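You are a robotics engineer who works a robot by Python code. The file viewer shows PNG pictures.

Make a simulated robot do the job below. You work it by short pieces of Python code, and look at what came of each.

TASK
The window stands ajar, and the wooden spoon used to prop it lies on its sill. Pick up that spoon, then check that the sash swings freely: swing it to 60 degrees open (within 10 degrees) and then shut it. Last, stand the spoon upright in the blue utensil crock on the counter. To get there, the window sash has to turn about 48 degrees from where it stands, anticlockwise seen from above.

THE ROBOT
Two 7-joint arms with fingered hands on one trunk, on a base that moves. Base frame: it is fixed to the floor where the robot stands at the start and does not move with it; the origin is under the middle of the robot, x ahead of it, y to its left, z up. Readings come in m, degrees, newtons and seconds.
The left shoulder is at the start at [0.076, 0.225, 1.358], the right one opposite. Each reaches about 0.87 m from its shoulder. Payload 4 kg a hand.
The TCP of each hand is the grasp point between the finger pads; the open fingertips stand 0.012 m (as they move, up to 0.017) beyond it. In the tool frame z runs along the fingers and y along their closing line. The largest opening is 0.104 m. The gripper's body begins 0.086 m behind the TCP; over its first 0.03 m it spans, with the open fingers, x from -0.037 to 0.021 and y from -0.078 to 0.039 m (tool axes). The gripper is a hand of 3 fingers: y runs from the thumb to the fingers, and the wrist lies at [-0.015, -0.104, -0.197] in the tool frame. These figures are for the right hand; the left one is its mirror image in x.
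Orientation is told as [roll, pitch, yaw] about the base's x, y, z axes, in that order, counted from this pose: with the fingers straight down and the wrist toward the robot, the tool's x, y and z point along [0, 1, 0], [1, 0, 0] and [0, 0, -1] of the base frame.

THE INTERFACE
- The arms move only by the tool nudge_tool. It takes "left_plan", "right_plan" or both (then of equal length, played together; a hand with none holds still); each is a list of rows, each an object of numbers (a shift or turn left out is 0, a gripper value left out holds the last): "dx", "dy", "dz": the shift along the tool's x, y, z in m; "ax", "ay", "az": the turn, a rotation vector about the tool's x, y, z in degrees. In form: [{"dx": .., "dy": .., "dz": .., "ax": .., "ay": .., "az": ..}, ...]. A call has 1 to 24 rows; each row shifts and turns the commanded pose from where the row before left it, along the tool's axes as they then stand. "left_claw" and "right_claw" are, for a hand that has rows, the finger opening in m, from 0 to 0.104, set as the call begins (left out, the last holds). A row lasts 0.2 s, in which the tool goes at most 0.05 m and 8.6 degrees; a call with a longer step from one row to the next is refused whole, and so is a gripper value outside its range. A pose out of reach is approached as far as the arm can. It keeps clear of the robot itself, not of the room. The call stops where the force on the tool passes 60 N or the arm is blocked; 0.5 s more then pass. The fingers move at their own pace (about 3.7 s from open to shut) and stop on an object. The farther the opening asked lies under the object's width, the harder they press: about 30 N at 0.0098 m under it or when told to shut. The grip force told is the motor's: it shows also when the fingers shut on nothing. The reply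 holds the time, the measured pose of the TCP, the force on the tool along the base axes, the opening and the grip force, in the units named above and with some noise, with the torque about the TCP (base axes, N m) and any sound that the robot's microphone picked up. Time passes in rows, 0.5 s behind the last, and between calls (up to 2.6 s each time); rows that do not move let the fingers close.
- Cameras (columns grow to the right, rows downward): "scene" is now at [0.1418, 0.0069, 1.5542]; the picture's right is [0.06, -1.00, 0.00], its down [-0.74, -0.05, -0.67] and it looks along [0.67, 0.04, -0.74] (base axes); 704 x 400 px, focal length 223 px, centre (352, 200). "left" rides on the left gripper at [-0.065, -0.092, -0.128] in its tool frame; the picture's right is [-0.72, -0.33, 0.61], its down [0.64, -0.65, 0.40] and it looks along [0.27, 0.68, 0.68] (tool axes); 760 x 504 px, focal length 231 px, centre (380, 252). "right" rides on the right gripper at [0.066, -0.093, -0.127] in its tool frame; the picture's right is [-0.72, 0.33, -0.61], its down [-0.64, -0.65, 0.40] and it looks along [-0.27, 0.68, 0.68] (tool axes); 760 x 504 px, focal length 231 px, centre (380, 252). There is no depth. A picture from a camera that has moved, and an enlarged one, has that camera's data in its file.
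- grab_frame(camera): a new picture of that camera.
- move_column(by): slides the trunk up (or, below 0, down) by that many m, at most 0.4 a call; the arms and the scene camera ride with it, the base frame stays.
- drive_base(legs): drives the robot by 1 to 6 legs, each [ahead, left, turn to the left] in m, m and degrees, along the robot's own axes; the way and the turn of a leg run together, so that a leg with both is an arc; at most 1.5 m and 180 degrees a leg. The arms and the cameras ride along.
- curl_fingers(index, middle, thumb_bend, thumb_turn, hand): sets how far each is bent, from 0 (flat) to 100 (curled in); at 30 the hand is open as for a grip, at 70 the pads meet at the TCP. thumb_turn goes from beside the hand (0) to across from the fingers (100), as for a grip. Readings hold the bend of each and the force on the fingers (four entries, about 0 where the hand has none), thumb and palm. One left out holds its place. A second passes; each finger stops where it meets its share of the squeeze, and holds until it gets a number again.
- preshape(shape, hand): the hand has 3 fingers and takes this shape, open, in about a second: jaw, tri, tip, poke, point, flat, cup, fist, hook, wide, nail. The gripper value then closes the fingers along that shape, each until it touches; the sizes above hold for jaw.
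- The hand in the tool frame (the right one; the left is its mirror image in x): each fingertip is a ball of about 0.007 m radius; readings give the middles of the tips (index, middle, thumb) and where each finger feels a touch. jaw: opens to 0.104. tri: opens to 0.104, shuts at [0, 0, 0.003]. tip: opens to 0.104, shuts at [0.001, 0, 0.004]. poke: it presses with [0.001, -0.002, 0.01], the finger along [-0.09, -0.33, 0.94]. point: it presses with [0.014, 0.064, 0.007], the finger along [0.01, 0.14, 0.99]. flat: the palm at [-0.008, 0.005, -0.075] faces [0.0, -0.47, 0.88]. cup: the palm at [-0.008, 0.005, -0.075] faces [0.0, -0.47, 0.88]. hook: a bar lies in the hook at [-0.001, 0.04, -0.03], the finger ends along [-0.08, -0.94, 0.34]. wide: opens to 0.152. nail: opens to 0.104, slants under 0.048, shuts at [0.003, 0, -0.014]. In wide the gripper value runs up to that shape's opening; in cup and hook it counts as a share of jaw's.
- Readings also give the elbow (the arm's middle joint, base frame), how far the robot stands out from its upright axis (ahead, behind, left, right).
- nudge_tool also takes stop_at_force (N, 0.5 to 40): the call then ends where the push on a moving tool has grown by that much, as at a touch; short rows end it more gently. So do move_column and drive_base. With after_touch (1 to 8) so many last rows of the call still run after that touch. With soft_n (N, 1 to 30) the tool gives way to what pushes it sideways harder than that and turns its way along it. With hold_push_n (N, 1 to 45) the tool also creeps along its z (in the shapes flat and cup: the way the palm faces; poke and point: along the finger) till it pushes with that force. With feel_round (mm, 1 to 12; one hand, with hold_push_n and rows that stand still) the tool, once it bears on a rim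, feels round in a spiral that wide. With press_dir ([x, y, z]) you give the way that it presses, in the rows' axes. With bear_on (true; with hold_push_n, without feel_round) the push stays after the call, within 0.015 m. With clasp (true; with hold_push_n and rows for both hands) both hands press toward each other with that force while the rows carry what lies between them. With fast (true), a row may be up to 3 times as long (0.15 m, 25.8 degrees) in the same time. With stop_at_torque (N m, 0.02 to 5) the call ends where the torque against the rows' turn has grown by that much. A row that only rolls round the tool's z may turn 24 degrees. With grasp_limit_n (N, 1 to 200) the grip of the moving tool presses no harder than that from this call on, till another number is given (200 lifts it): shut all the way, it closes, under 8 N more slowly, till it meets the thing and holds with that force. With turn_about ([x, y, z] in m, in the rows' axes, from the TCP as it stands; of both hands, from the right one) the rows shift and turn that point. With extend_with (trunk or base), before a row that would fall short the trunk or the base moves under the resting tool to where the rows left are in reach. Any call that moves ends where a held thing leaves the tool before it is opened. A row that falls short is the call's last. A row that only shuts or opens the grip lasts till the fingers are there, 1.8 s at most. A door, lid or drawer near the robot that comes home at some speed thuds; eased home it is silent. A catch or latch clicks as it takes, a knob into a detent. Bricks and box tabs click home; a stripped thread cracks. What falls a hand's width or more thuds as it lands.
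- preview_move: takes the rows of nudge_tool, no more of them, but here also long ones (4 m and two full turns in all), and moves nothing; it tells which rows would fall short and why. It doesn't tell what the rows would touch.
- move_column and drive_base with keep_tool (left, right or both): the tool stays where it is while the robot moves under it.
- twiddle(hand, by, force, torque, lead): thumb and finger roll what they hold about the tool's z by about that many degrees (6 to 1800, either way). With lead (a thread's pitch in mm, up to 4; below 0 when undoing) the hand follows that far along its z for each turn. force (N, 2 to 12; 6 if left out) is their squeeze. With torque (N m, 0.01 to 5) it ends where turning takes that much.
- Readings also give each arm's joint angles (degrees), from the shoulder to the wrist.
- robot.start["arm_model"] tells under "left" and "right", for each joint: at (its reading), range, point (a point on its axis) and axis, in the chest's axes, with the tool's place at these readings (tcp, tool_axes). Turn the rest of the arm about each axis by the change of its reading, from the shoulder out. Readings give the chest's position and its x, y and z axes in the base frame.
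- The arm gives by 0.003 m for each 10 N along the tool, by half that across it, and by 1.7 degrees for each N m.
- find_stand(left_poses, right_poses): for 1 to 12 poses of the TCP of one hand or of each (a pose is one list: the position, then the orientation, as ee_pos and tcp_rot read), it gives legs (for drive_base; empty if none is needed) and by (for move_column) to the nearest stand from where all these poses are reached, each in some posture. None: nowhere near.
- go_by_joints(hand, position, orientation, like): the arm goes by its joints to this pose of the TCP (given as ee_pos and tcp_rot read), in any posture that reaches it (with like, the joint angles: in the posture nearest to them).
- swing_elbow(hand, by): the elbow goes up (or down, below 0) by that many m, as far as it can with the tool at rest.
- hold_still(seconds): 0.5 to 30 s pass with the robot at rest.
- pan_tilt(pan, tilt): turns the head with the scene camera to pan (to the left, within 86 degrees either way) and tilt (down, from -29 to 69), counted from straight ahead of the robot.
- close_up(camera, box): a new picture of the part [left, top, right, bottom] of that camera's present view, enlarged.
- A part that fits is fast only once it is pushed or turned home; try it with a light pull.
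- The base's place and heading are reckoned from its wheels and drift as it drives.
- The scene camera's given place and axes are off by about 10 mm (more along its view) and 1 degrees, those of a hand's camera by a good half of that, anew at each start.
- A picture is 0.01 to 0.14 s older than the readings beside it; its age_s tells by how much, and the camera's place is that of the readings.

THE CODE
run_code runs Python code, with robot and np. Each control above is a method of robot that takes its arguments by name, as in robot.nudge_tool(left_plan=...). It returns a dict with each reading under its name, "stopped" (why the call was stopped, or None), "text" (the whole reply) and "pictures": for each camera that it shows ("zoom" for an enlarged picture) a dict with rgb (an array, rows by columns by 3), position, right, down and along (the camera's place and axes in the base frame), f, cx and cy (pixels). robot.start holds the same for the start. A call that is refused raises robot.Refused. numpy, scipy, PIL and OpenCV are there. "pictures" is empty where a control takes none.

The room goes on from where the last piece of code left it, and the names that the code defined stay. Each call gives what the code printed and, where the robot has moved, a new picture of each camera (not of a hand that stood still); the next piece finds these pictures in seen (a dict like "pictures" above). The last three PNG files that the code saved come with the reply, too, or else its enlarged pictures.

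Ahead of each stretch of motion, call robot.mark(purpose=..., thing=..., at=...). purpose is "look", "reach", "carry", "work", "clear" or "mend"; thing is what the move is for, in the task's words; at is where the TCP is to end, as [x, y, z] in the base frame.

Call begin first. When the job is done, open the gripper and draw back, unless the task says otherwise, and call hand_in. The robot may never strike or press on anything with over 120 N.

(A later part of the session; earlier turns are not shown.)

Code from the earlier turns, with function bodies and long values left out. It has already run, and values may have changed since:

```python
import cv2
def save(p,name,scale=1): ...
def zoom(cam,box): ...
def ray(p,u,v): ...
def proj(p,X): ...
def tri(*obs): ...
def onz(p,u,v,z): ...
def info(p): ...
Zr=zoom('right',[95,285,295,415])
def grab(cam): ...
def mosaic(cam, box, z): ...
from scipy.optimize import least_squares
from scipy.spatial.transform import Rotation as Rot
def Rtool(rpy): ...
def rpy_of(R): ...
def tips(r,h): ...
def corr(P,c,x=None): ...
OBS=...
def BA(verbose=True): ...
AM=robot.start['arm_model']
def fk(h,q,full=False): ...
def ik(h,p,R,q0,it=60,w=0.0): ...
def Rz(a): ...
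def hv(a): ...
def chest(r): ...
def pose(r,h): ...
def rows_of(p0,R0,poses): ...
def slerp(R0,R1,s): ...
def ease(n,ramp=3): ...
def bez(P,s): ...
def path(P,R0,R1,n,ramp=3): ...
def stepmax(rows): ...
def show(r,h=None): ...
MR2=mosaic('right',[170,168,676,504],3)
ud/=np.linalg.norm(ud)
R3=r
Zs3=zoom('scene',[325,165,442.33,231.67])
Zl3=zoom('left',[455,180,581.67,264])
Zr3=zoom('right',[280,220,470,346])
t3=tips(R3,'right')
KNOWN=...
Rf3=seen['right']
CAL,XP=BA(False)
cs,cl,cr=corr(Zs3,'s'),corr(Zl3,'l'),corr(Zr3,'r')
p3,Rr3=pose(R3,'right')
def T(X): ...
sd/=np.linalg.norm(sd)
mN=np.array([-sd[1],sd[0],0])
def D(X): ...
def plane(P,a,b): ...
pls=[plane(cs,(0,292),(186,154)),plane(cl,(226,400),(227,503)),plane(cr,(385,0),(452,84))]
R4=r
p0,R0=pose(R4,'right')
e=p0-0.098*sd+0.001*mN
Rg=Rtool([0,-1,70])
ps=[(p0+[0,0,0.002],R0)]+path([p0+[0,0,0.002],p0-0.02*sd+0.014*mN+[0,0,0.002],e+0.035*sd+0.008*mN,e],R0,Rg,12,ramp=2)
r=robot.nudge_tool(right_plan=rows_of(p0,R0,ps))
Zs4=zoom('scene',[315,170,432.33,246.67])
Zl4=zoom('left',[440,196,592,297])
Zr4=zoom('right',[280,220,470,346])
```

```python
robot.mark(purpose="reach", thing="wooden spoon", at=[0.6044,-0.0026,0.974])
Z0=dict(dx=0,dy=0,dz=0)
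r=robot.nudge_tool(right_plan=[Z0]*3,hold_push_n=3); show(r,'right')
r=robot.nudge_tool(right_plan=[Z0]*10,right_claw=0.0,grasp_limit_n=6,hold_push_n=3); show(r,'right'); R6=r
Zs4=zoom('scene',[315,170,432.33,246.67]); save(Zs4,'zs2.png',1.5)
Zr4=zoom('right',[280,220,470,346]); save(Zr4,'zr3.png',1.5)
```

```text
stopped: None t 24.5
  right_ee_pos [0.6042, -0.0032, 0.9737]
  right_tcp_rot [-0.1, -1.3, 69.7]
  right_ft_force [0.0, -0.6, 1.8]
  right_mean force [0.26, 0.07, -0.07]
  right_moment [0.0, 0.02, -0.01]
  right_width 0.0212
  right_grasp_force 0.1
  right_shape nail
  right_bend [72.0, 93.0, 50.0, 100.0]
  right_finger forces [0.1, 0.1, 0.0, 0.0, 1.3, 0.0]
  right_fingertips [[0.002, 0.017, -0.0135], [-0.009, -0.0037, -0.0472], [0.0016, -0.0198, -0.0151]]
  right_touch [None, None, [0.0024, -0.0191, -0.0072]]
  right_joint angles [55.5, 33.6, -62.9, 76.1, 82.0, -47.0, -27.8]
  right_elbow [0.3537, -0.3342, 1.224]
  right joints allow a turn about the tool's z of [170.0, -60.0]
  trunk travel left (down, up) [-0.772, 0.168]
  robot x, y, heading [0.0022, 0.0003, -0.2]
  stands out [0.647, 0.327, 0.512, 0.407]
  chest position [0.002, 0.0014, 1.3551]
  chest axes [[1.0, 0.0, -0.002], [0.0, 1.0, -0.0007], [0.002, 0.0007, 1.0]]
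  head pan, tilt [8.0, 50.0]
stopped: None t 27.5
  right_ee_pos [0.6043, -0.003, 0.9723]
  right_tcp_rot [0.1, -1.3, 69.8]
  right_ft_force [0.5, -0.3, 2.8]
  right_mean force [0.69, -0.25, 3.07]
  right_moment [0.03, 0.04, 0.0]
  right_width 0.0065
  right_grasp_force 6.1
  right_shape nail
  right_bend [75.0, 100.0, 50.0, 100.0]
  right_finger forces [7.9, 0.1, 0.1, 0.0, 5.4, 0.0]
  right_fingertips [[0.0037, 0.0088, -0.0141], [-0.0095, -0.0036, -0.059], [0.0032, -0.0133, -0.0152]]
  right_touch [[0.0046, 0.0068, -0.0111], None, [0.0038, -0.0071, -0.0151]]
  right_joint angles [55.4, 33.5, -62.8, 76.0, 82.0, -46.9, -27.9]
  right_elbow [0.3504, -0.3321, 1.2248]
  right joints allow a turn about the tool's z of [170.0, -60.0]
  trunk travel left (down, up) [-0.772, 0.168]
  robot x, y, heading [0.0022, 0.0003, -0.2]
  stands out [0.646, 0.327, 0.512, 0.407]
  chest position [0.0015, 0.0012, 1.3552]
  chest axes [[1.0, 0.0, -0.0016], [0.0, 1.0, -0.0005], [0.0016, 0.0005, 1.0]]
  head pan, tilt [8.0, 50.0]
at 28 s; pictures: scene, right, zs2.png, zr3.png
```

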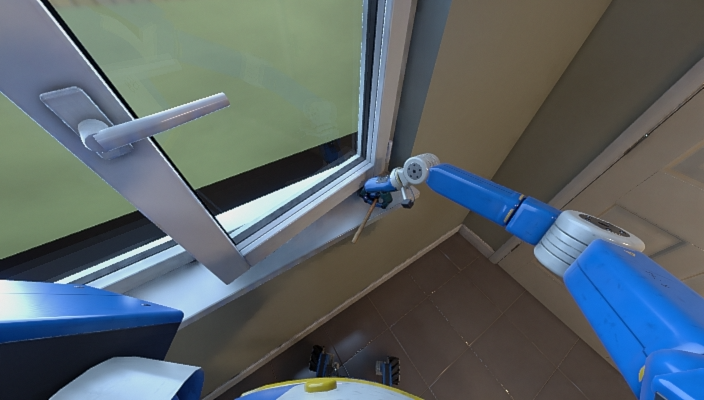

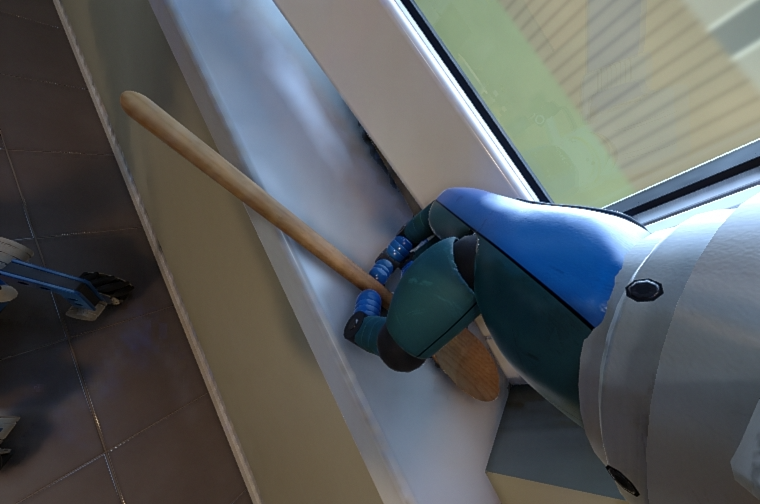

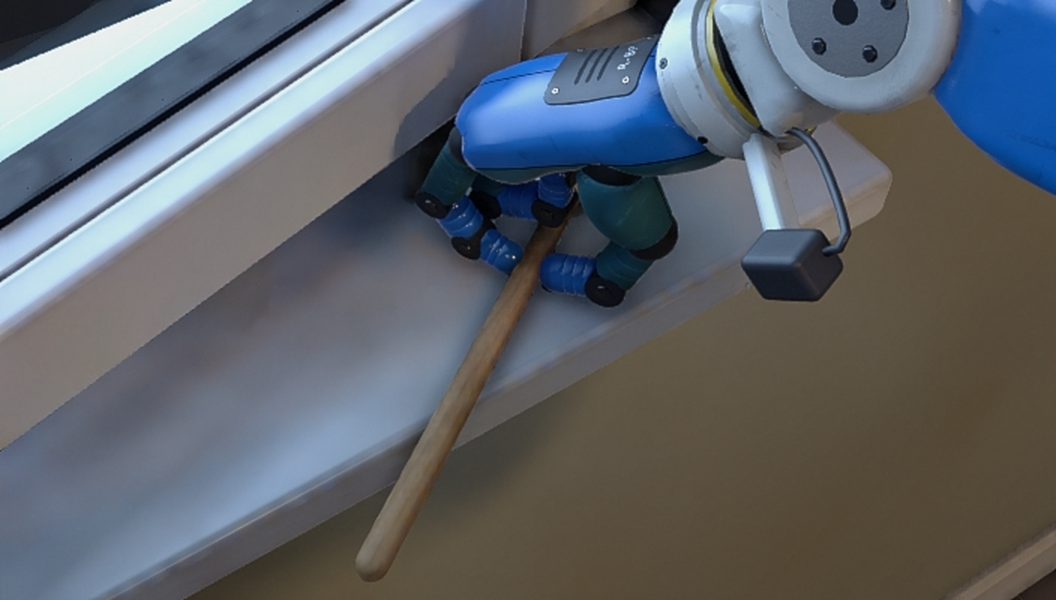

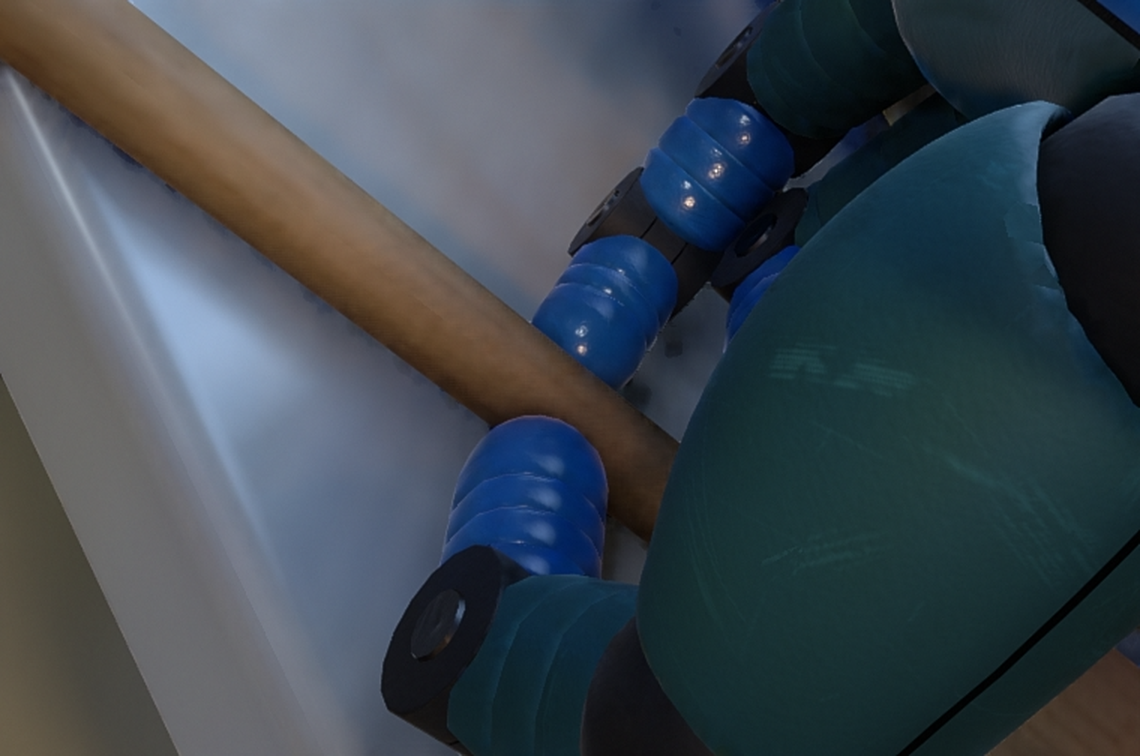

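```python
p0,R0=pose(R6,'right')
up=np.array([0,0,1.])
ps=[(p0+0.005*up,R0),(p0+0.012*up+0.001*mN,R0),(p0+0.019*up+0.005*mN+0.002*sd,R0),(p0+0.024*up+0.012*mN+0.005*sd,R0),(p0+0.028*up+0.02*mN+0.008*sd,R0)]
robot.mark(purpose="carry", thing="wooden spoon", at=[float(v) for v in ps[-1][0]])
r=robot.nudge_tool(right_plan=rows_of(p0,R0,ps)); R7=r; show(r,'right')
Zs4=zoom('scene',[315,165,432.33,251.67]); save(Zs4,'zs2.png',1.5)
Zr4=zoom('right',[280,220,470,346]); save(Zr4,'zr3.png',1.5)
```

```text
stopped: None t 29.0
  right_ee_pos [0.5852, -0.0135, 0.9996]
  right_tcp_rot [0.0, -1.2, 69.8]
  right_ft_force [-0.6, -1.6, -1.5]
  right_moment [-0.02, 0.01, 0.0]
  right_width 0.0063
  right_grasp_force 6.4
  right_shape nail
  right_bend [75.0, 100.0, 50.0, 100.0]
  right_finger forces [4.3, 0.0, 0.0, 0.1, 4.2, 0.0]
  right_fingertips [[0.0031, 0.0088, -0.0128], [-0.0095, -0.0036, -0.059], [0.0032, -0.0133, -0.0152]]
  right_touch [[0.0035, 0.0041, -0.0134], None, [0.0024, -0.0066, -0.0155]]
  right_joint angles [55.1, 38.6, -62.1, 84.9, 80.3, -48.7, -22.4]
  right_elbow [0.3512, -0.3587, 1.2368]
  right joints allow a turn about the tool's z of [190.0, -80.0]
  trunk travel left (down, up) [-0.772, 0.168]
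  robot x, y, heading [0.0022, 0.0003, -0.2]
  stands out [0.628, 0.327, 0.512, 0.432]
  chest position [0.0018, 0.0009, 1.3551]
  chest axes [[1.0, 0.0001, -0.0018], [-0.0001, 1.0, -0.0003], [0.0018, 0.0003, 1.0]]
  head pan, tilt [8.0, 50.0]
at 29 s; pictures: scene, right, zs2.png, zr3.png
```

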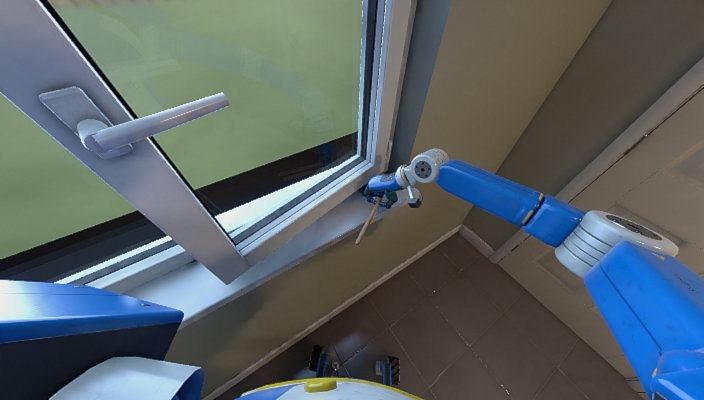

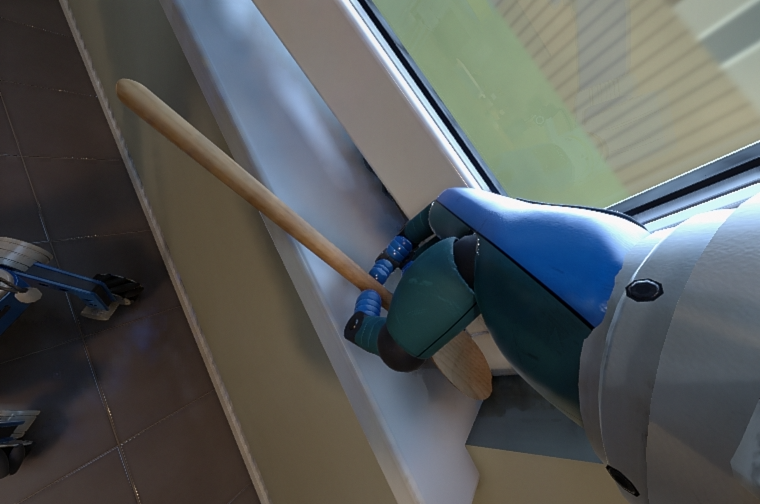

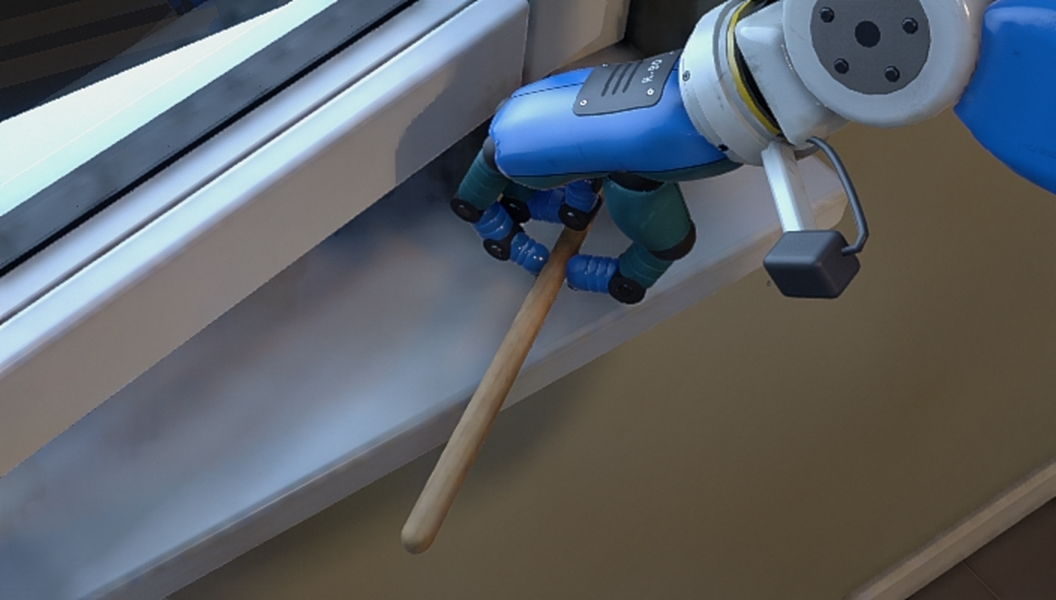

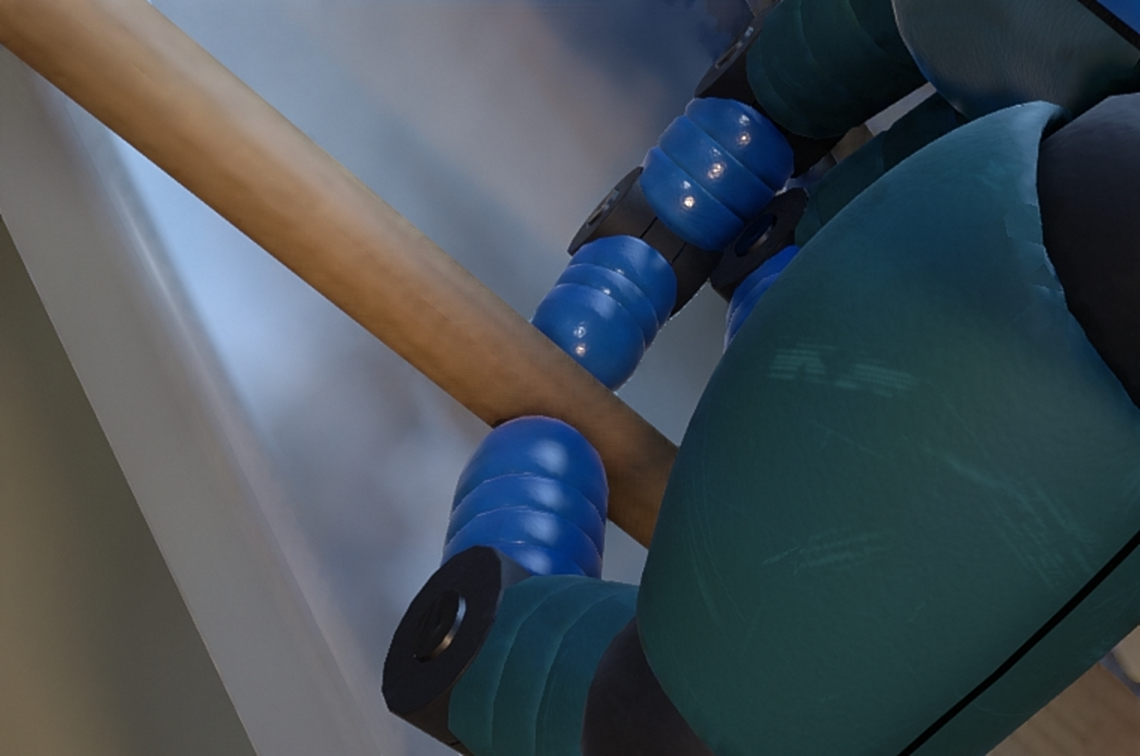

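```python
Hn=np.array([0.7255,-0.035,0])
lv=XP['levend']-XP['levst']; Gh=XP['levst']+lv/np.linalg.norm(lv)*0.062; print(Gh,np.linalg.norm((Gh-Hn)[:2]))
A0=11.85
def hpose(al,th,G=None,H=None):
    G=Gh if G is None else G; H=Hn if H is None else H
    return H+Rz(al-A0)@(G-H), Rtool([0,-th,40+al])
def segd(P,a,b):
    P=P[:2];a=a[:2];b=b[:2];t=np.clip((P-a)@(b-a)/((b-a)@(b-a)),0,1);return np.linalg.norm(P-a-t*(b-a))
rgL=np.array(AM['left']['range'])
def evalstand(x,y,hd,dz,th,verbose=False):
    c=np.array([x,y,1.356+dz]);Rb=Rz(hd)
    q=np.array(R7['left_joint angles']); p0,R0=fk('left',q)
    p1,R1_=hpose(A0,th); p1=Rb.T@(p1-c);R1_=Rb.T@R1_
    for s in (.33,.66,1): q,e=ik('left',p0+(p1-p0)*s,slerp(R0,R1_,s),q,it=12,w=6)
    mm=1e9;me=0;cl=1e9;cb=1e9
    for al in (12,28,45,62,45,28,12,-1):
        p,R=hpose(al,th); q,e=ik('left',Rb.T@(p-c),Rb.T@R,q,it=14,w=6)
        pts=fk('left',q,True)[2]@Rb.T+c
        m=np.minimum(q-rgL[:,0],rgL[:,1]-q); m[3]=min(m[3],q[3]-15)
        E=Hn+0.575*hv(130+al)
        d=min(segd(pts[3]+(pts[5]-pts[3])*s,Hn,E) for s in (0,.5))
        db=min(segd(c+Rb@np.array(v),Hn,E) for v in ([0.2,0,0],[0.15,0.3,0],[0.15,-0.3,0]))
        mm=min(mm,m.min());me=max(me,e);cl=min(cl,d);cb=min(cb,db)
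        if verbose: print(al,np.round(q),round(e,4),'tcp rel',Rb.T@(p-c),'elbow',pts[3],round(d,3),round(db,3))
    return mm,me,cl,cb
import time; t0=time.time(); out=[]
for th in (30,):
  for hd in (15,30,45):
    for x in (-0.2,-0.12,-0.04):
      for y in (-0.25,-0.35,-0.45):
        for dz in (0,0.12):
            out.append(((x,y,hd,dz,th),evalstand(x,y,hd,dz,th)))
print(time.time()-t0)
for a,b in sorted(out,key=lambda o:-o[1][0]):
    if b[1]<0.003: print(a,np.round(b,3))
```

```text
[0.3305 0.2275 1.4213] 0.47422159838445943
2.632483720779419
at 29 s; pictures: none, as the robot has not moved
```

```python
for a,b in sorted(out,key=lambda o:o[1][1])[:6]: print(a,np.round(b,3))
print(evalstand(-0.04,-0.35,45,0.12,30,True))
out=[]
for th in (20,40):
  for hd in (30,50,70):
    for x in (-0.1,0,0.1):
      for y in (-0.15,-0.25,-0.35,-0.45):
        for dz in (0.0,0.15):
            out.append(((x,y,hd,dz,th),evalstand(x,y,hd,dz,th)))
for a,b in sorted(out,key=lambda o:-o[1][0]):
    if b[1]<0.003: print(a,np.round(b,3))
```

```text
(-0.04, -0.45, 15, 0, 30) [1.    0.172 0.029 0.14 ]
(-0.04, -0.45, 15, 0.12, 30) [1.    0.173 0.034 0.14 ]
(-0.12, -0.45, 15, 0, 30) [1.    0.216 0.081 0.218]
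(-0.12, -0.45, 15, 0.12, 30) [1.    0.234 0.03  0.218]
(-0.04, -0.45, 30, 0, 30) [1.    0.239 0.115 0.198]
(-0.04, -0.35, 15, 0, 30) [1.    0.261 0.087 0.131]
12 [ -64.  146.   69.  106. -138.   58.  -77.] 0.0987 tcp rel [ 0.6691  0.1461 -0.0547] elbow [-0.155   0.1224  1.642 ] 0.334 0.521
28 [ -60.  146.   78.  124. -127.   94.  -59.] 0.1429 tcp rel [ 0.5448  0.1019 -0.0547] elbow [-0.1558  0.1141  1.6563] 0.235 0.395
45 [-52. 146.  85. 129. -93. 114. -24.] 0.2914 tcp rel [ 0.4314  0.0194 -0.0547] elbow [-0.162   0.0956  1.683 ] 0.175 0.229
62 [-43. 146.  90. 119. -59. 114.   3.] 0.4349 tcp rel [ 0.3471 -0.0926 -0.0547] elbow [-0.173   0.0737  1.7076] 0.249 0.082
45 [-49. 146.  83. 129. -91. 112. -24.] 0.2897 tcp rel [ 0.4314  0.0194 -0.0547] elbow [-0.1651  0.0892  1.6909] 0.177 0.229
28 [ -60.  146.   77.  124. -127.   93.  -59.] 0.1433 tcp rel [ 0.5448  0.1019 -0.0547] elbow [-0.1562  0.1129  1.6584] 0.236 0.395
12 [ -65.  146.   71.  105. -139.   58.  -79.] 0.0956 tcp rel [ 0.6691  0.1461 -0.0547] elbow [-0.1544  0.124   1.639 ] 0.333 0.521
-1 [ -65.  146.   65.   82. -135.   28.  -90.] 0.1865 tcp rel [ 0.7761  0.1555 -0.0547] elbow [-0.1553  0.1255  1.6362] 0.434 0.594
(np.float64(1.0), np.float64(0.43488597741259805), np.float64(0.1750970296746084), np.float64(0.08197031892033184))
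at 29 s; pictures: none, as the robot has not moved
```

```python
def ik(h,p,R,q0,it=40,w=0.0):
    q=np.array(q0,float); rg=np.array(AM[h]['range']); lo=rg[:,0]+1; hi=rg[:,1]-1
    for k in range(it):
        pp,RR,pts,axs=fk(h,q,True)
        e=np.concatenate([p-pp,0.3*cv2.Rodrigues(R@RR.T)[0].ravel()])
        nul=w and k<it//2
        if not nul and np.linalg.norm(e)<3e-4: break
        J=np.vstack([np.cross(axs,pp-pts).T,0.3*axs.T])
        u=(q-rg.mean(1))/(0.5*(rg[:,1]-rg[:,0]))
        free=np.ones(7)
        for _ in range(3):
            Jf=J*free
            Jp=Jf.T@np.linalg.inv(Jf@Jf.T+1e-4*np.eye(6))
            dq=np.degrees(Jp@e)
            if nul: dq+=free*((np.eye(7)-Jp@Jf)@(-w*u**5*free))
            bad=((q<=lo)&(dq<0))|((q>=hi)&(dq>0))
            if not bad.any(): break
            free[bad]=0
        dq*=min(1,15/max(1e-9,np.abs(dq).max()))
        q=np.clip(q+dq,lo,hi)
    return q,np.linalg.norm(e)
SEEDS=[[60,30,20,100,-60,60,0],[100,40,50,100,-80,80,-40],[40,10,0,110,60,-60,0],[40,10,0,110,-130,70,100],[40,10,0,110,50,-70,-80]]
def evalstand(x,y,hd,dz,th,verbose=False,yo=0):
    c=np.array([x,y,1.356+dz]);Rb=Rz(hd); best=None
    for sdq in SEEDS:
        p,R=hpose(28,th); R=Rz(yo)@R; q,e=ik('left',Rb.T@(p-c),Rb.T@R,sdq,it=40,w=15)
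        if e>0.003: continue
        mm=1e9;me=0;cl=1e9;cb=1e9;log=[]
        for al in (45,61,45,28,12,-1):
            p,R=hpose(al,th); R=Rz(yo)@R; q,e=ik('left',Rb.T@(p-c),Rb.T@R,q,it=14,w=10)
            pts=fk('left',q,True)[2]@Rb.T+c
            m=np.minimum(q-rgL[:,0],rgL[:,1]-q); m[3]=min(m[3],q[3]-15)
            E=Hn+0.575*hv(130+al)
            d=min(segd(pts[3]+(pts[5]-pts[3])*s,Hn,E) for s in (0,.5))
            db=min(segd(c+Rb@np.array(v),Hn,E) for v in ([0.2,0,0],[0.15,0.15,0],[0.15,0.3,0],[0.15,-0.3,0]))
            mm=min(mm,m.min());me=max(me,e);cl=min(cl,d);cb=min(cb,db)
            log.append((al,np.round(q),round(e,4),'tcp rel',Rb.T@(p-c),'elbow',pts[3],round(d,3),round(db,3)))
        sc=mm-1000*me
        if best is None or sc>best[0]: best=(sc,(mm,me,cl,cb),log)
    if best is None: return (0,1,0,0)
    if verbose:
        for l in best[2]: print(*l)
    return best[1]
t0=time.time();out=[]
for th in (10,30,50):
  for hd in (0,25,50):
    for sx in (-0.15,-0.05,0.03):
      for sy in (-0.1,-0.2,-0.3):
        for dz in (0.15,):
            b=np.array([sx,sy,0])-Rz(hd)@np.array([0.076,0.225,0])
            out.append(((round(b[0],2),round(b[1],2),hd,dz,th,sx,sy),evalstand(b[0],b[1],hd,dz,th)))
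print(time.time()-t0)
for a,b in sorted(out,key=lambda o:-o[1][0]+1000*o[1][1])[:25]: print(np.array(a),np.round(b,3))
```

```text
8.735136985778809
[-0.03 -0.3  50.    0.15 10.   -0.15 -0.1 ] [12.661  0.     0.048  0.059]
[-0.23 -0.52  0.    0.15 50.   -0.15 -0.3 ] [11.863  0.     0.223  0.25 ]
[-0.03 -0.4  50.    0.15 10.   -0.15 -0.2 ] [11.317  0.     0.052  0.12 ]
[-0.12 -0.34 25.    0.15 10.   -0.15 -0.1 ] [8.722 0.    0.043 0.149]
[-0.03 -0.4  50.    0.15 30.   -0.15 -0.2 ] [7.896 0.    0.062 0.12 ]
[-0.12 -0.54 25.    0.15 50.   -0.15 -0.3 ] [7.376 0.    0.212 0.281]
[-0.23 -0.52  0.    0.15 30.   -0.15 -0.3 ] [6.677 0.    0.239 0.25 ]
[-0.12 -0.44 25.    0.15 10.   -0.15 -0.2 ] [6.497 0.    0.048 0.231]
[-0.13 -0.52  0.    0.15 30.   -0.05 -0.3 ] [5.268 0.    0.234 0.159]
[ 0.07 -0.5  50.    0.15 10.   -0.05 -0.3 ] [5.3   0.    0.051 0.181]
[-0.13 -0.52  0.    0.15 50.   -0.05 -0.3 ] [4.887 0.    0.202 0.159]
[-0.23 -0.32  0.    0.15 10.   -0.15 -0.1 ] [4.788 0.    0.037 0.232]
[-0.02 -0.54 25.    0.15 50.   -0.05 -0.3 ] [4.733 0.    0.217 0.184]
[-0.23 -0.43  0.    0.15 50.   -0.15 -0.2 ] [4.769 0.    0.201 0.238]
[-0.12 -0.44 25.    0.15 30.   -0.15 -0.2 ] [4.773 0.    0.061 0.231]
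[-0.12 -0.34 25.    0.15 30.   -0.15 -0.1 ] [4.645 0.    0.051 0.149]
[-0.23 -0.43  0.    0.15 10.   -0.15 -0.2 ] [4.456 0.    0.042 0.238]
[-0.03 -0.3  50.    0.15 30.   -0.15 -0.1 ] [4.417 0.    0.048 0.059]
[-0.13 -0.32  0.    0.15 10.   -0.05 -0.1 ] [3.703 0.    0.034 0.135]
[-0.13 -0.52  0.    0.15 10.   -0.05 -0.3 ] [3.778 0.    0.229 0.159]
[ 0.07 -0.5  50.    0.15 50.   -0.05 -0.3 ] [3.311 0.    0.208 0.181]
[-0.02 -0.44 25.    0.15 10.   -0.05 -0.2 ] [3.13  0.    0.038 0.145]
[-0.02 -0.34 25.    0.15 10.   -0.05 -0.1 ] [2.993 0.    0.046 0.107]
[ 0.07 -0.4  50.    0.15 10.   -0.05 -0.2 ] [2.836 0.    0.045 0.111]
[ 0.07 -0.5  50.    0.15 30.   -0.05 -0.3 ] [2.567 0.    0.035 0.181]
at 29 s; pictures: none, as the robot has not moved
```

```python
PSI=0
def hpose(al,th,G=None,H=None):
    G=Gh if G is None else G; H=Hn if H is None else H
    return H+Rz(al-A0)@(G-H), Rtool([0,-th,40+al])@Rot.from_euler('y',PSI,degrees=True).as_matrix()
SEEDS=[[60,30,20,100,-60,60,0],[100,40,50,100,-80,80,-40],[40,10,0,110,60,-60,0],[40,10,0,110,-130,70,100],[40,10,0,110,50,-70,-80],[40,20,30,100,90,60,-90]]
t0=time.time();out=[]
for th,PSI in ((45,-20),(60,-25),(75,-30)):
  for hd in (0,20,40):
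    for sx in (-0.22,-0.14):
      for sy in (-0.1,-0.2,-0.3):
        for dz in (0,0.15):
            b=np.array([sx,sy,0])-Rz(hd)@np.array([0.076,0.225,0])
            out.append(((round(b[0],2),round(b[1],2),hd,dz,th,PSI,sx,sy),evalstand(b[0],b[1],hd,dz,th)))
print(time.time()-t0, hpose(0,60)[1])
for a,b in sorted(out,key=lambda o:-o[1][0]+1000*o[1][1])[:30]: print(np.array(a),np.round(b,3))
```

```text
12.977075815200806 [[-0.225   0.383   0.8959]
 [ 0.9417  0.3214  0.0991]
 [-0.25    0.866  -0.433 ]]
[ -0.3   -0.43   0.     0.    60.   -25.    -0.22  -0.2 ] [18.379  0.     0.175  0.308]
[ -0.3   -0.43   0.     0.    75.   -30.    -0.22  -0.2 ] [17.75   0.     0.177  0.308]
[ -0.3   -0.32   0.     0.    75.   -30.    -0.22  -0.1 ] [13.953  0.     0.147  0.301]
[ -0.21  -0.44  20.     0.    75.   -30.    -0.22  -0.2 ] [13.351  0.     0.158  0.292]
[ -0.3   -0.43   0.     0.    45.   -20.    -0.22  -0.2 ] [11.507  0.     0.202  0.308]
[ -0.3   -0.43   0.     0.15  45.   -20.    -0.22  -0.2 ] [11.188  0.     0.198  0.308]
[ -0.22  -0.43   0.     0.15  75.   -30.    -0.14  -0.2 ] [10.904  0.     0.182  0.228]
[ -0.13  -0.44  20.     0.15  75.   -30.    -0.14  -0.2 ] [10.468  0.     0.183  0.229]
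[ -0.22  -0.43   0.     0.    45.   -20.    -0.14  -0.2 ] [10.437  0.     0.174  0.228]
[ -0.3   -0.32   0.     0.15  75.   -30.    -0.22  -0.1 ] [10.336  0.     0.165  0.301]
[ -0.3   -0.32   0.     0.    60.   -25.    -0.22  -0.1 ] [10.156  0.     0.15   0.301]
[ -0.13  -0.54  20.     0.15  45.   -20.    -0.14  -0.3 ] [10.166  0.     0.214  0.264]
[ -0.05  -0.42  40.     0.15  75.   -30.    -0.14  -0.2 ] [9.974 0.    0.189 0.16 ]
[ -0.3   -0.43   0.     0.15  60.   -25.    -0.22  -0.2 ] [9.966 0.    0.206 0.308]
[ -0.21  -0.44  20.     0.    60.   -25.    -0.22  -0.2 ] [9.456 0.    0.148 0.292]
[ -0.22  -0.32   0.     0.15  75.   -30.    -0.14  -0.1 ] [9.345 0.    0.159 0.222]
[ -0.22  -0.43   0.     0.15  60.   -25.    -0.14  -0.2 ] [8.682 0.    0.199 0.228]
[ -0.22  -0.43   0.     0.15  45.   -20.    -0.14  -0.2 ] [8.516 0.    0.189 0.228]
[ -0.22  -0.52   0.     0.15  45.   -20.    -0.14  -0.3 ] [8.417 0.    0.23  0.241]
[ -0.13  -0.42  40.     0.    75.   -30.    -0.22  -0.2 ] [8.388 0.    0.125 0.205]
[ -0.3   -0.32   0.     0.15  60.   -25.    -0.22  -0.1 ] [7.606 0.    0.168 0.301]
[ -0.13  -0.44  20.     0.15  60.   -25.    -0.14  -0.2 ] [7.308 0.    0.192 0.229]
[ -0.05  -0.52  40.     0.15  45.   -20.    -0.14  -0.3 ] [6.728 0.    0.204 0.255]
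[ -0.05  -0.52  40.     0.    60.   -25.    -0.14  -0.3 ] [6.694 0.    0.147 0.255]
[ -0.21  -0.44  20.     0.15  60.   -25.    -0.22  -0.2 ] [6.524 0.    0.19  0.292]
[ -0.13  -0.54  20.     0.    60.   -25.    -0.14  -0.3 ] [6.229 0.    0.204 0.264]
[ -0.21  -0.34  20.     0.    75.   -30.    -0.22  -0.1 ] [6.163 0.    0.123 0.225]
[ -0.13  -0.42  40.     0.15  75.   -30.    -0.22  -0.2 ] [5.798 0.    0.183 0.205]
[ -0.21  -0.44  20.     0.15  75.   -30.    -0.22  -0.2 ] [5.722 0.    0.184 0.292]
[ -0.13  -0.34  20.     0.15  75.   -30.    -0.14  -0.1 ] [5.483 0.    0.157 0.164]
at 29 s; pictures: none, as the robot has not moved
```

```python
PSI=-25;TH=62
print(evalstand(-0.28,-0.42,0,0,TH,True))
b=np.array([-0.28,-0.42,0])
p0,R0=pose(R7,'left')
pg,Rg=hpose(A0,TH)
ps=[(pg-b-0.08*Rg[:,2],Rg),(pg-b,Rg)]+[(hpose(a,TH)[0]-b,hpose(a,TH)[1]) for a in (22,32,42,52,62,52,42,32,22,12,5,-1)]
print(robot.preview_move(left_plan=rows_of(p0,R0,ps))['text'])
print(robot.find_stand(left_poses=[list(map(float,np.r_[hpose(a,TH)[0],rpy_of(hpose(a,TH)[1])])) for a in (-1,12,25,38,50,62)])['text'])
```

```text
45 [ 36.   8.   3. 126. -71. -80.  32.] 0.0 tcp rel [0.5313 0.3888 0.0653] elbow [ 0.0099 -0.1749  1.1189] 0.228 0.313
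61 [  48.   -4.  -10.  102. -102.  -96.   42.] 0.0 tcp rel [0.5486 0.2579 0.0653] elbow [ 0.0446 -0.2615  1.1616] 0.165 0.292
45 [ 36.   5.   4. 126. -72. -77.  31.] 0.0 tcp rel [0.5313 0.3888 0.0653] elbow [ 0.009  -0.1895  1.1173] 0.235 0.313
28 [ 30.  21.  29. 125. -24. -63.  23.] 0.0 tcp rel [0.5531 0.5273 0.0653] elbow [-0.0214 -0.0852  1.1189] 0.286 0.441
12 [ 26.  42.  38.  97.  16. -42.  16.] 0.0 tcp rel [0.6099 0.6465 0.0653] elbow [-0.0559  0.0182  1.1715] 0.341 0.596
-1 [ 35.  66.  16.  55.  84. -19. -26.] 0.0 tcp rel [0.6788 0.7288 0.0653] elbow [-0.0604  0.083   1.2902] 0.388 0.718
(np.float64(17.59032067065077), np.float64(3.065422861066389e-05), np.float64(0.1649920655800581), np.float64(0.2921118055583252))
left hand would fall short: row 3, 4, 5, 6, 7, 8, 9, 10, 11, 12, 14 (row 3: joint 5, 7 at its end (1 is at the shoulder); short by 0.077 m and 10.0 degrees; another posture of the arm reaches the last pose; with extend_with the robot looks for a place from which the rows are in reach)
left fingertips at the last pose, as now bent (base frame): [[0.703, 0.741, 1.475], [0.699, 0.757, 1.472], [0.658, 0.712, 1.371]]
legs: [[-0.225, -0.3, 0.0]]
by: 0.0
at 29 s; pictures: scene
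```

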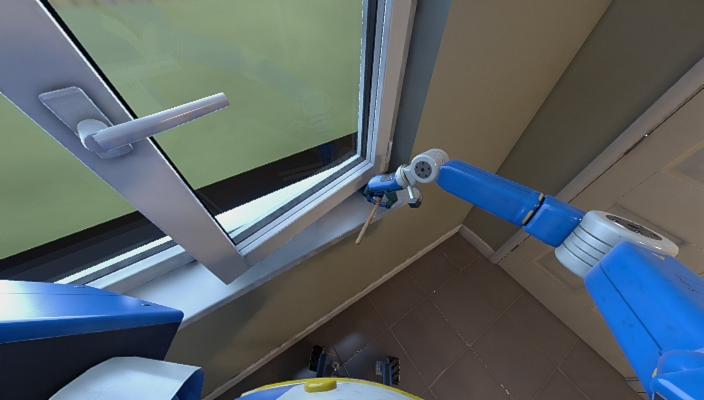

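```python
p0,R0=pose(R7,'right')
e=np.array([0.49,-0.13,1.06]); Re=Rtool([0,0,55])
ps=path([p0,p0+[-0.01,-0.012,0.03],e],R0,Re,8,ramp=3)
print(stepmax(rows_of(p0,R0,ps)))
robot.mark(purpose="carry", thing="wooden spoon", at=[float(v) for v in e])
r=robot.nudge_tool(right_plan=rows_of(p0,R0,ps),right_claw=0.0,grasp_limit_n=9); R8=r; show(r,'right')
if r['stopped'] is None and r['right_width']>0.004:
    robot.mark(purpose="reach", thing="window sash handle", at=[float(v) for v in Gh])
    r=robot.drive_base(legs=[[-0.28,-0.42,0]]); R9=r; show(r)
```

```text
(np.float64(0.03714533639565689), np.float64(2.749685006373719))
stopped: None t 31.1
  right_ee_pos [0.4911, -0.1318, 1.06]
  right_tcp_rot [0.2, 0.2, 55.2]
  right_ft_force [-0.8, -0.4, -0.2]
  right_moment [0.04, 0.03, -0.01]
  right_width 0.0048
  right_grasp_force 9.3
  right_shape nail
  right_bend [75.0, 100.0, 50.0, 100.0]
  right_finger forces [7.7, 0.1, 0.0, 0.0, 7.6, 0.1]
  right_fingertips [[0.0034, 0.0082, -0.0132], [-0.0095, -0.0036, -0.059], [0.0032, -0.0133, -0.0152]]
  right_touch [[0.0035, 0.0034, -0.0139], None, [0.0028, -0.008, -0.0145]]
  right_joint angles [45.4, 67.3, -56.2, 119.8, 70.2, -48.7, 5.9]
  right_elbow [0.2575, -0.4855, 1.292]
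  right joints allow a turn about the tool's z of [150.0, -190.0]
  trunk travel left (down, up) [-0.772, 0.168]
  robot x, y, heading [0.0022, 0.0003, -0.2]
  stands out [0.534, 0.327, 0.511, 0.555]
  chest position [0.0017, -0.0007, 1.3565]
  chest axes [[1.0, 0.0, -0.0016], [0.0, 1.0, 0.0002], [0.0016, -0.0002, 1.0]]
  head pan, tilt [8.0, 50.0]
stopped: None t 34.7
  left_ee_pos [0.0278, -0.1918, 1.6153]
  left_tcp_rot [-0.1, 0.1, 0.5]
  left_ft_force [-0.3, 0.0, 0.5]
  left_moment [0.02, 0.02, 0.01]
  left_width 0.1037
  left_grasp_force 0.0
  left_shape jaw
  left_bend [30.0, 30.0, 30.0, 97.0]
  left_finger forces [0.1, 0.0, 0.1, 0.0, 0.0, 0.0]
  left_fingertips [[-0.0058, 0.0581, 0.003], [0.0113, 0.0587, 0.004], [0.0008, -0.0594, 0.002]]
  left_joint angles [17.2, 136.3, 47.0, 96.9, -46.8, 100.2, -137.9]
  left_elbow [-0.2307, 0.014, 1.6028]
  right_ee_pos [0.2217, -0.5455, 1.06]
  right_tcp_rot [-0.2, -0.1, 55.6]
  right_ft_force [0.1, 0.4, -0.4]
  right_moment [0.01, 0.01, 0.0]
  right_width 0.0048
  right_grasp_force 9.1
  right_shape nail
  right_bend [75.0, 100.0, 50.0, 100.0]
  right_finger forces [7.6, 0.0, 0.0, 0.0, 7.5, 0.0]
  right_fingertips [[0.0034, 0.0082, -0.0132], [-0.0095, -0.0036, -0.059], [0.0032, -0.0133, -0.0152]]
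  right_touch [[0.0041, 0.0036, -0.0135], None, [0.0038, -0.0076, -0.0151]]
  right_joint angles [45.3, 67.4, -56.2, 120.1, 69.8, -48.6, 6.1]
  right_elbow [-0.0102, -0.9025, 1.2898]
  trunk travel left (down, up) [-0.773, 0.167]
  robot x, y, heading [-0.2703, -0.4138, 0.3]
  stands out [0.533, 0.344, 0.509, 0.556]
  chest position [-0.2692, -0.4186, 1.3567]
  chest axes [[1.0, 0.0078, -0.0015], [-0.0078, 1.0, 0.0011], [0.0015, -0.0011, 1.0]]
  head pan, tilt [8.0, 50.0]
at 35 s; pictures: scene, right, left
```

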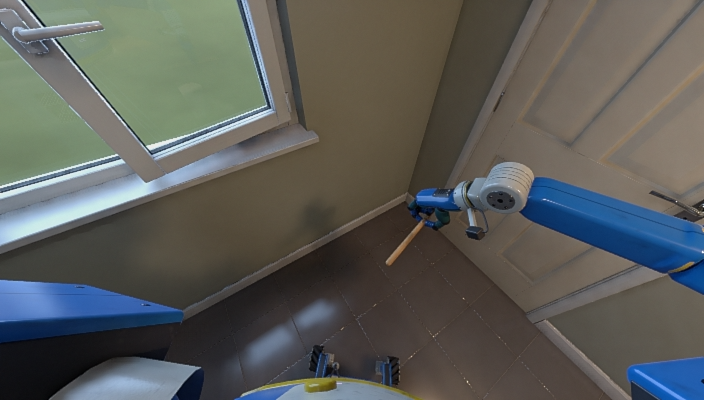

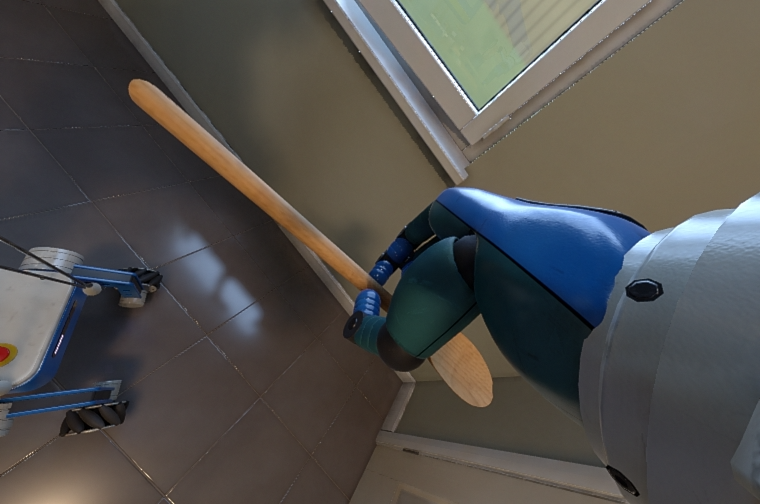

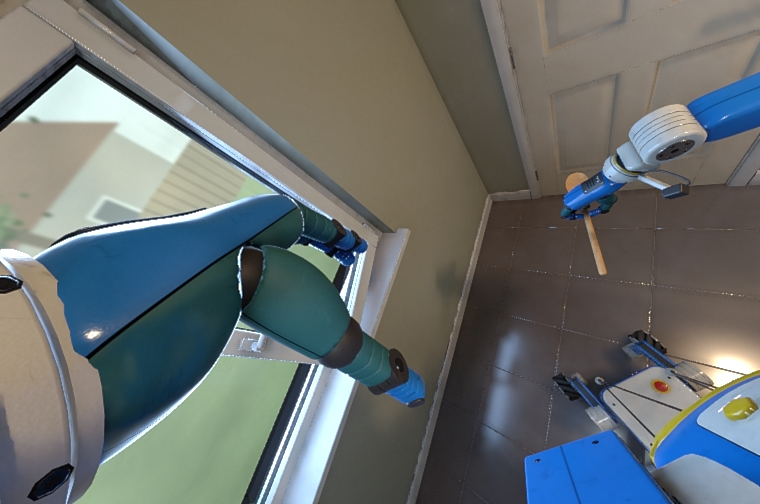

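```python
robot.mark(purpose="look", thing="window sash handle", at=[float(v) for v in R9['left_ee_pos']])
SP9s=zoom('scene',[370,175,500,275]); SP9l=zoom('left',[520,160,700,285]); SP9r=seen['right']
r=robot.pan_tilt(pan=35,tilt=24); R10=r
MS10=mosaic('scene',[176,100,528,366.6],3); save(MS10,'ms10.png')
for n in ['sillw','ear','sashjb','sashin','glassc','glassf','freejb','freeb','hingeb','levend','levst','roseTR','roseTL','roseBL']: print(n,proj(corr(MS10,'s'),XP[n]))
save(SP9s,'sp9s.png',1.5); save(SP9l,'sp9l.png',1.5)
```

```text
sillw [704.5139 446.91  ]
ear [720.3232 446.722 ]
sashjb [633.4865 409.0057]
sashin [634.3109 378.295 ]
glassc [624.1058 364.3175]
glassf [329.9664 409.719 ]
freejb [332.6595 463.9615]
freeb [286.8801 472.2898]
hingeb [671.5432 384.1787]
levend [378.6982 175.2273]
levst [262.1922 183.6243]
roseTR [270.9968 143.9508]
roseTL [245.7229 145.1549]
roseBL [256.5802 208.4805]
at 36 s; pictures: scene, ms10.png, sp9s.png, sp9l.png
```

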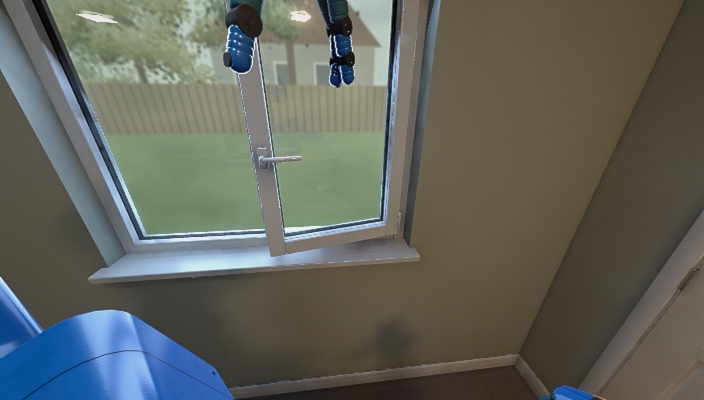

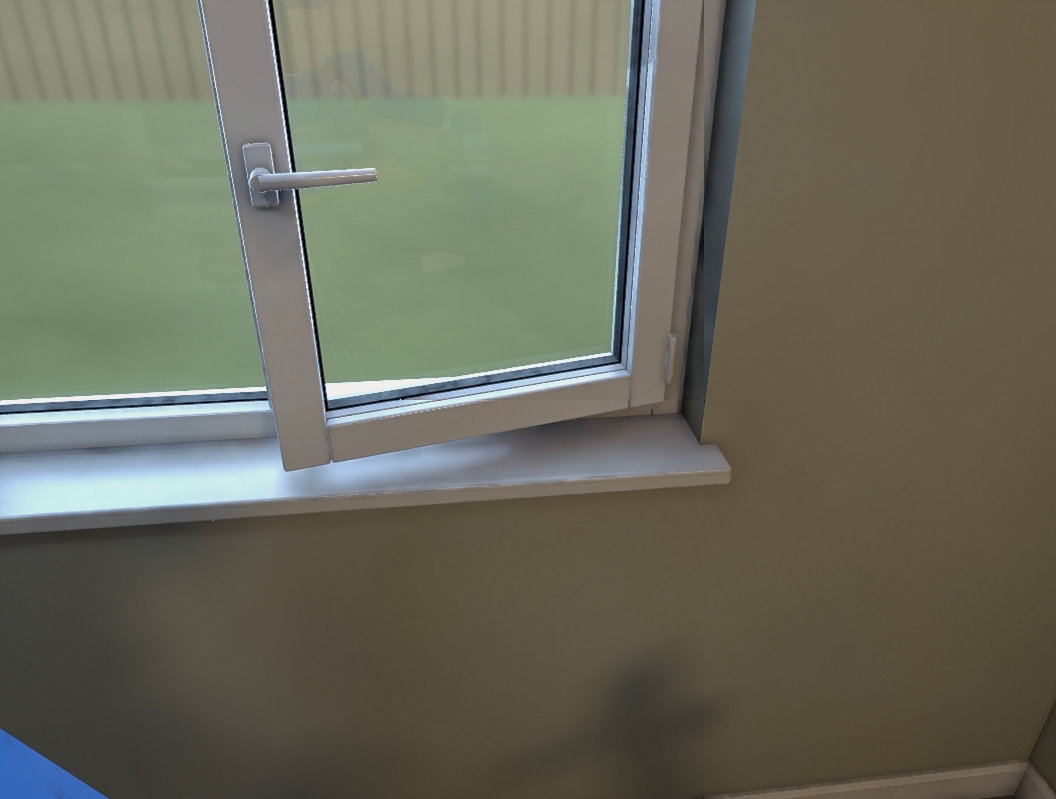

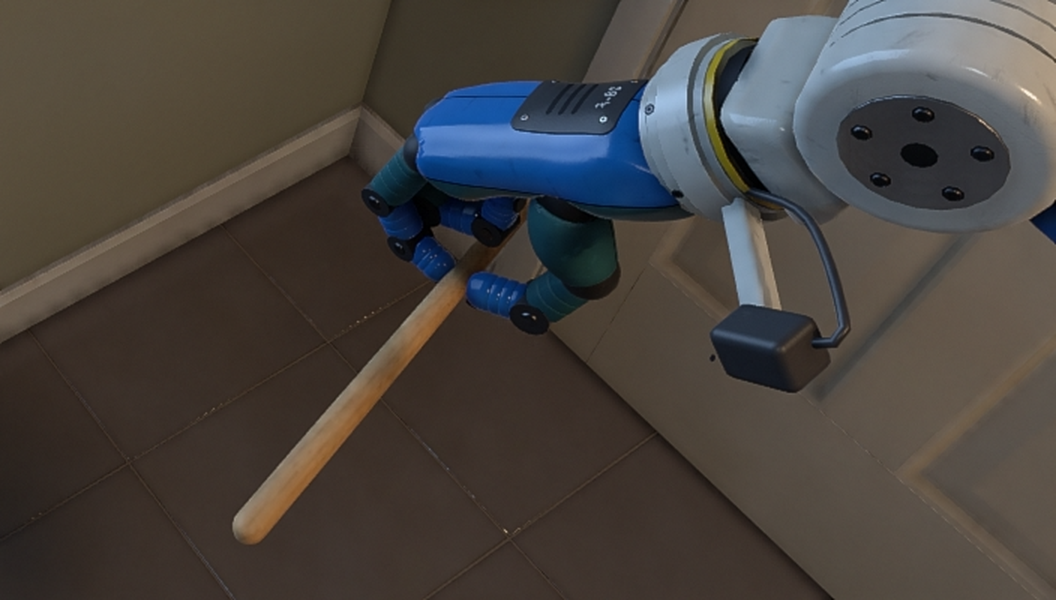

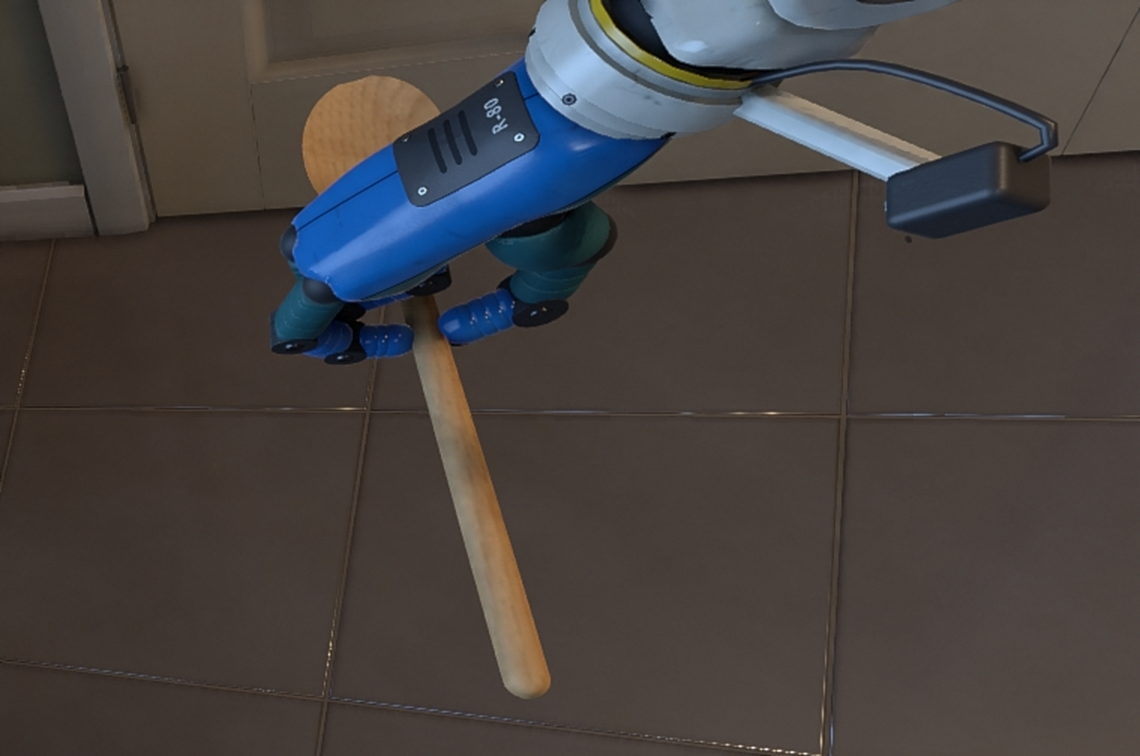

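```python
c10=corr(MS10,'s')
ob={'sillw':(701,444),'ear':(717,444),'sashjb':(629.5,406),'sashin':(630,375),'glassc':(621,362),'glassf':(327,408),'freejb':(331,462),'freeb':(285,470),'hingeb':(668,381),'levend':(377,174),'levst':(261,182),'roseTR':(269.5,143),'roseTL':(244,144),'roseBL':(253.5,207)}
cen=np.array([0.5,0.1,0])
def tf(x,X): return Rz(x[2])@(X-cen)+cen+[x[0],x[1],x[3]]
s=least_squares(lambda x:np.r_[np.concatenate([proj(c10,tf(x,XP[n]))-uv for n,uv in ob.items()]),x[3]/0.001],np.zeros(4)); print(s.x,np.abs(s.fun).max())
XW={n:tf(s.x,X) for n,X in XP.items()}
Hn=XW['hingeb']*[1,1,0]; lv=XW['levend']-XW['levst']; Gh=XW['levst']+lv/np.linalg.norm(lv)*0.062; print(Hn,Gh)
p9,Rr9=pose(R9,'right')
X,e=tri((corr(SP9s,'s'),249/1.5,528/1.5),(corr(SP9l,'l'),527/1.5,678/1.5),(corr(SP9r,'r'),139,90)); print('spoon end in tool',Rr9.T@(X-p9),e)
X,e=tri((corr(SP9l,'l'),366/1.5,76/1.5),(corr(SP9r,'r'),489,404)); print('bowl tip in tool',Rr9.T@(X-p9),e)
cp,cR=chest(R10)
pg,Rg=hpose(A0,TH); pre=pg-0.085*Rg[:,2]
q,e=ik('left',cR.T@(pre-cp),cR.T@Rg,[26,42,38,97,16,-42,16],w=5); print(pre,rpy_of(Rg),np.round(q),e); QL=q
q0=np.array(R10['left_joint angles']); a=np.array(R10['left_ee_pos'])
for s_ in np.linspace(0,1,11):
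    p,R,pts,_=fk('left',q0+(q-q0)*s_,True); p=cR@p+cp
    t=np.clip((p-a)@(pre-a)/((pre-a)@(pre-a)),0,1)
    print(round(s_,1),p,'off line',round(np.linalg.norm(p-a-t*(pre-a)),3),'D',D(p),'elbow',cR@pts[3]+cp)
```

```text
[0.0025 0.0062 0.3895 0.0005] 1.2094578353988368
[ 0.7289 -0.0271  0.    ] [0.3322 0.2325 1.4219]
spoon end in tool [ 0.1589 -0.0048 -0.0217] [0.0005, 0.0013, 0.0014]
bowl tip in tool [-0.1444 -0.0109 -0.0032] [0.0013, 0.0013]
[0.2619 0.2012 1.458 ] [-25.   -62.    51.85] [ 20.  44.  44. 113.  20. -55.  19.] 4.458835177457039e-06
0.0 [ 0.0257 -0.1928  1.6162] off line 0.004 D 0.5614 elbow [-0.2303  0.0128  1.6042]
0.1 [ 0.0437 -0.2297  1.6399] off line 0.049 D 0.5792 elbow [-0.2175  0.0493  1.5699]
0.2 [ 0.0462 -0.2466  1.6919] off line 0.098 D 0.5909 elbow [-0.2033  0.0795  1.5304]
0.3 [ 0.0415 -0.2267  1.7578] off line 0.149 D 0.5782 elbow [-0.1878  0.1025  1.4868]
0.4 [ 0.04   -0.1652  1.8163] off line 0.204 D 0.5308 elbow [-0.1716  0.1177  1.4401]
0.5 [ 0.0506 -0.071   1.8466] off line 0.26 D 0.4502 elbow [-0.1551  0.1247  1.3917]
0.6 [0.0776 0.0364 1.8349] off line 0.29 D 0.349 elbow [-0.1386  0.1234  1.3427]
0.7 [0.1197 0.1333 1.7786] off line 0.275 D 0.2469 elbow [-0.1226  0.1138  1.2945]
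0.8 [0.1705 0.1991 1.6862] off line 0.215 D 0.1637 elbow [-0.1077  0.0961  1.2483]
0.9 [0.221  0.2222 1.5734] off line 0.118 D 0.1143 elbow [-0.0941  0.0707  1.2053]
1.0 [0.2619 0.2012 1.458 ] off line 0.0 D 0.1055 elbow [-0.0824  0.0385  1.1666]
at 36 s; pictures: none, as the robot has not moved
```

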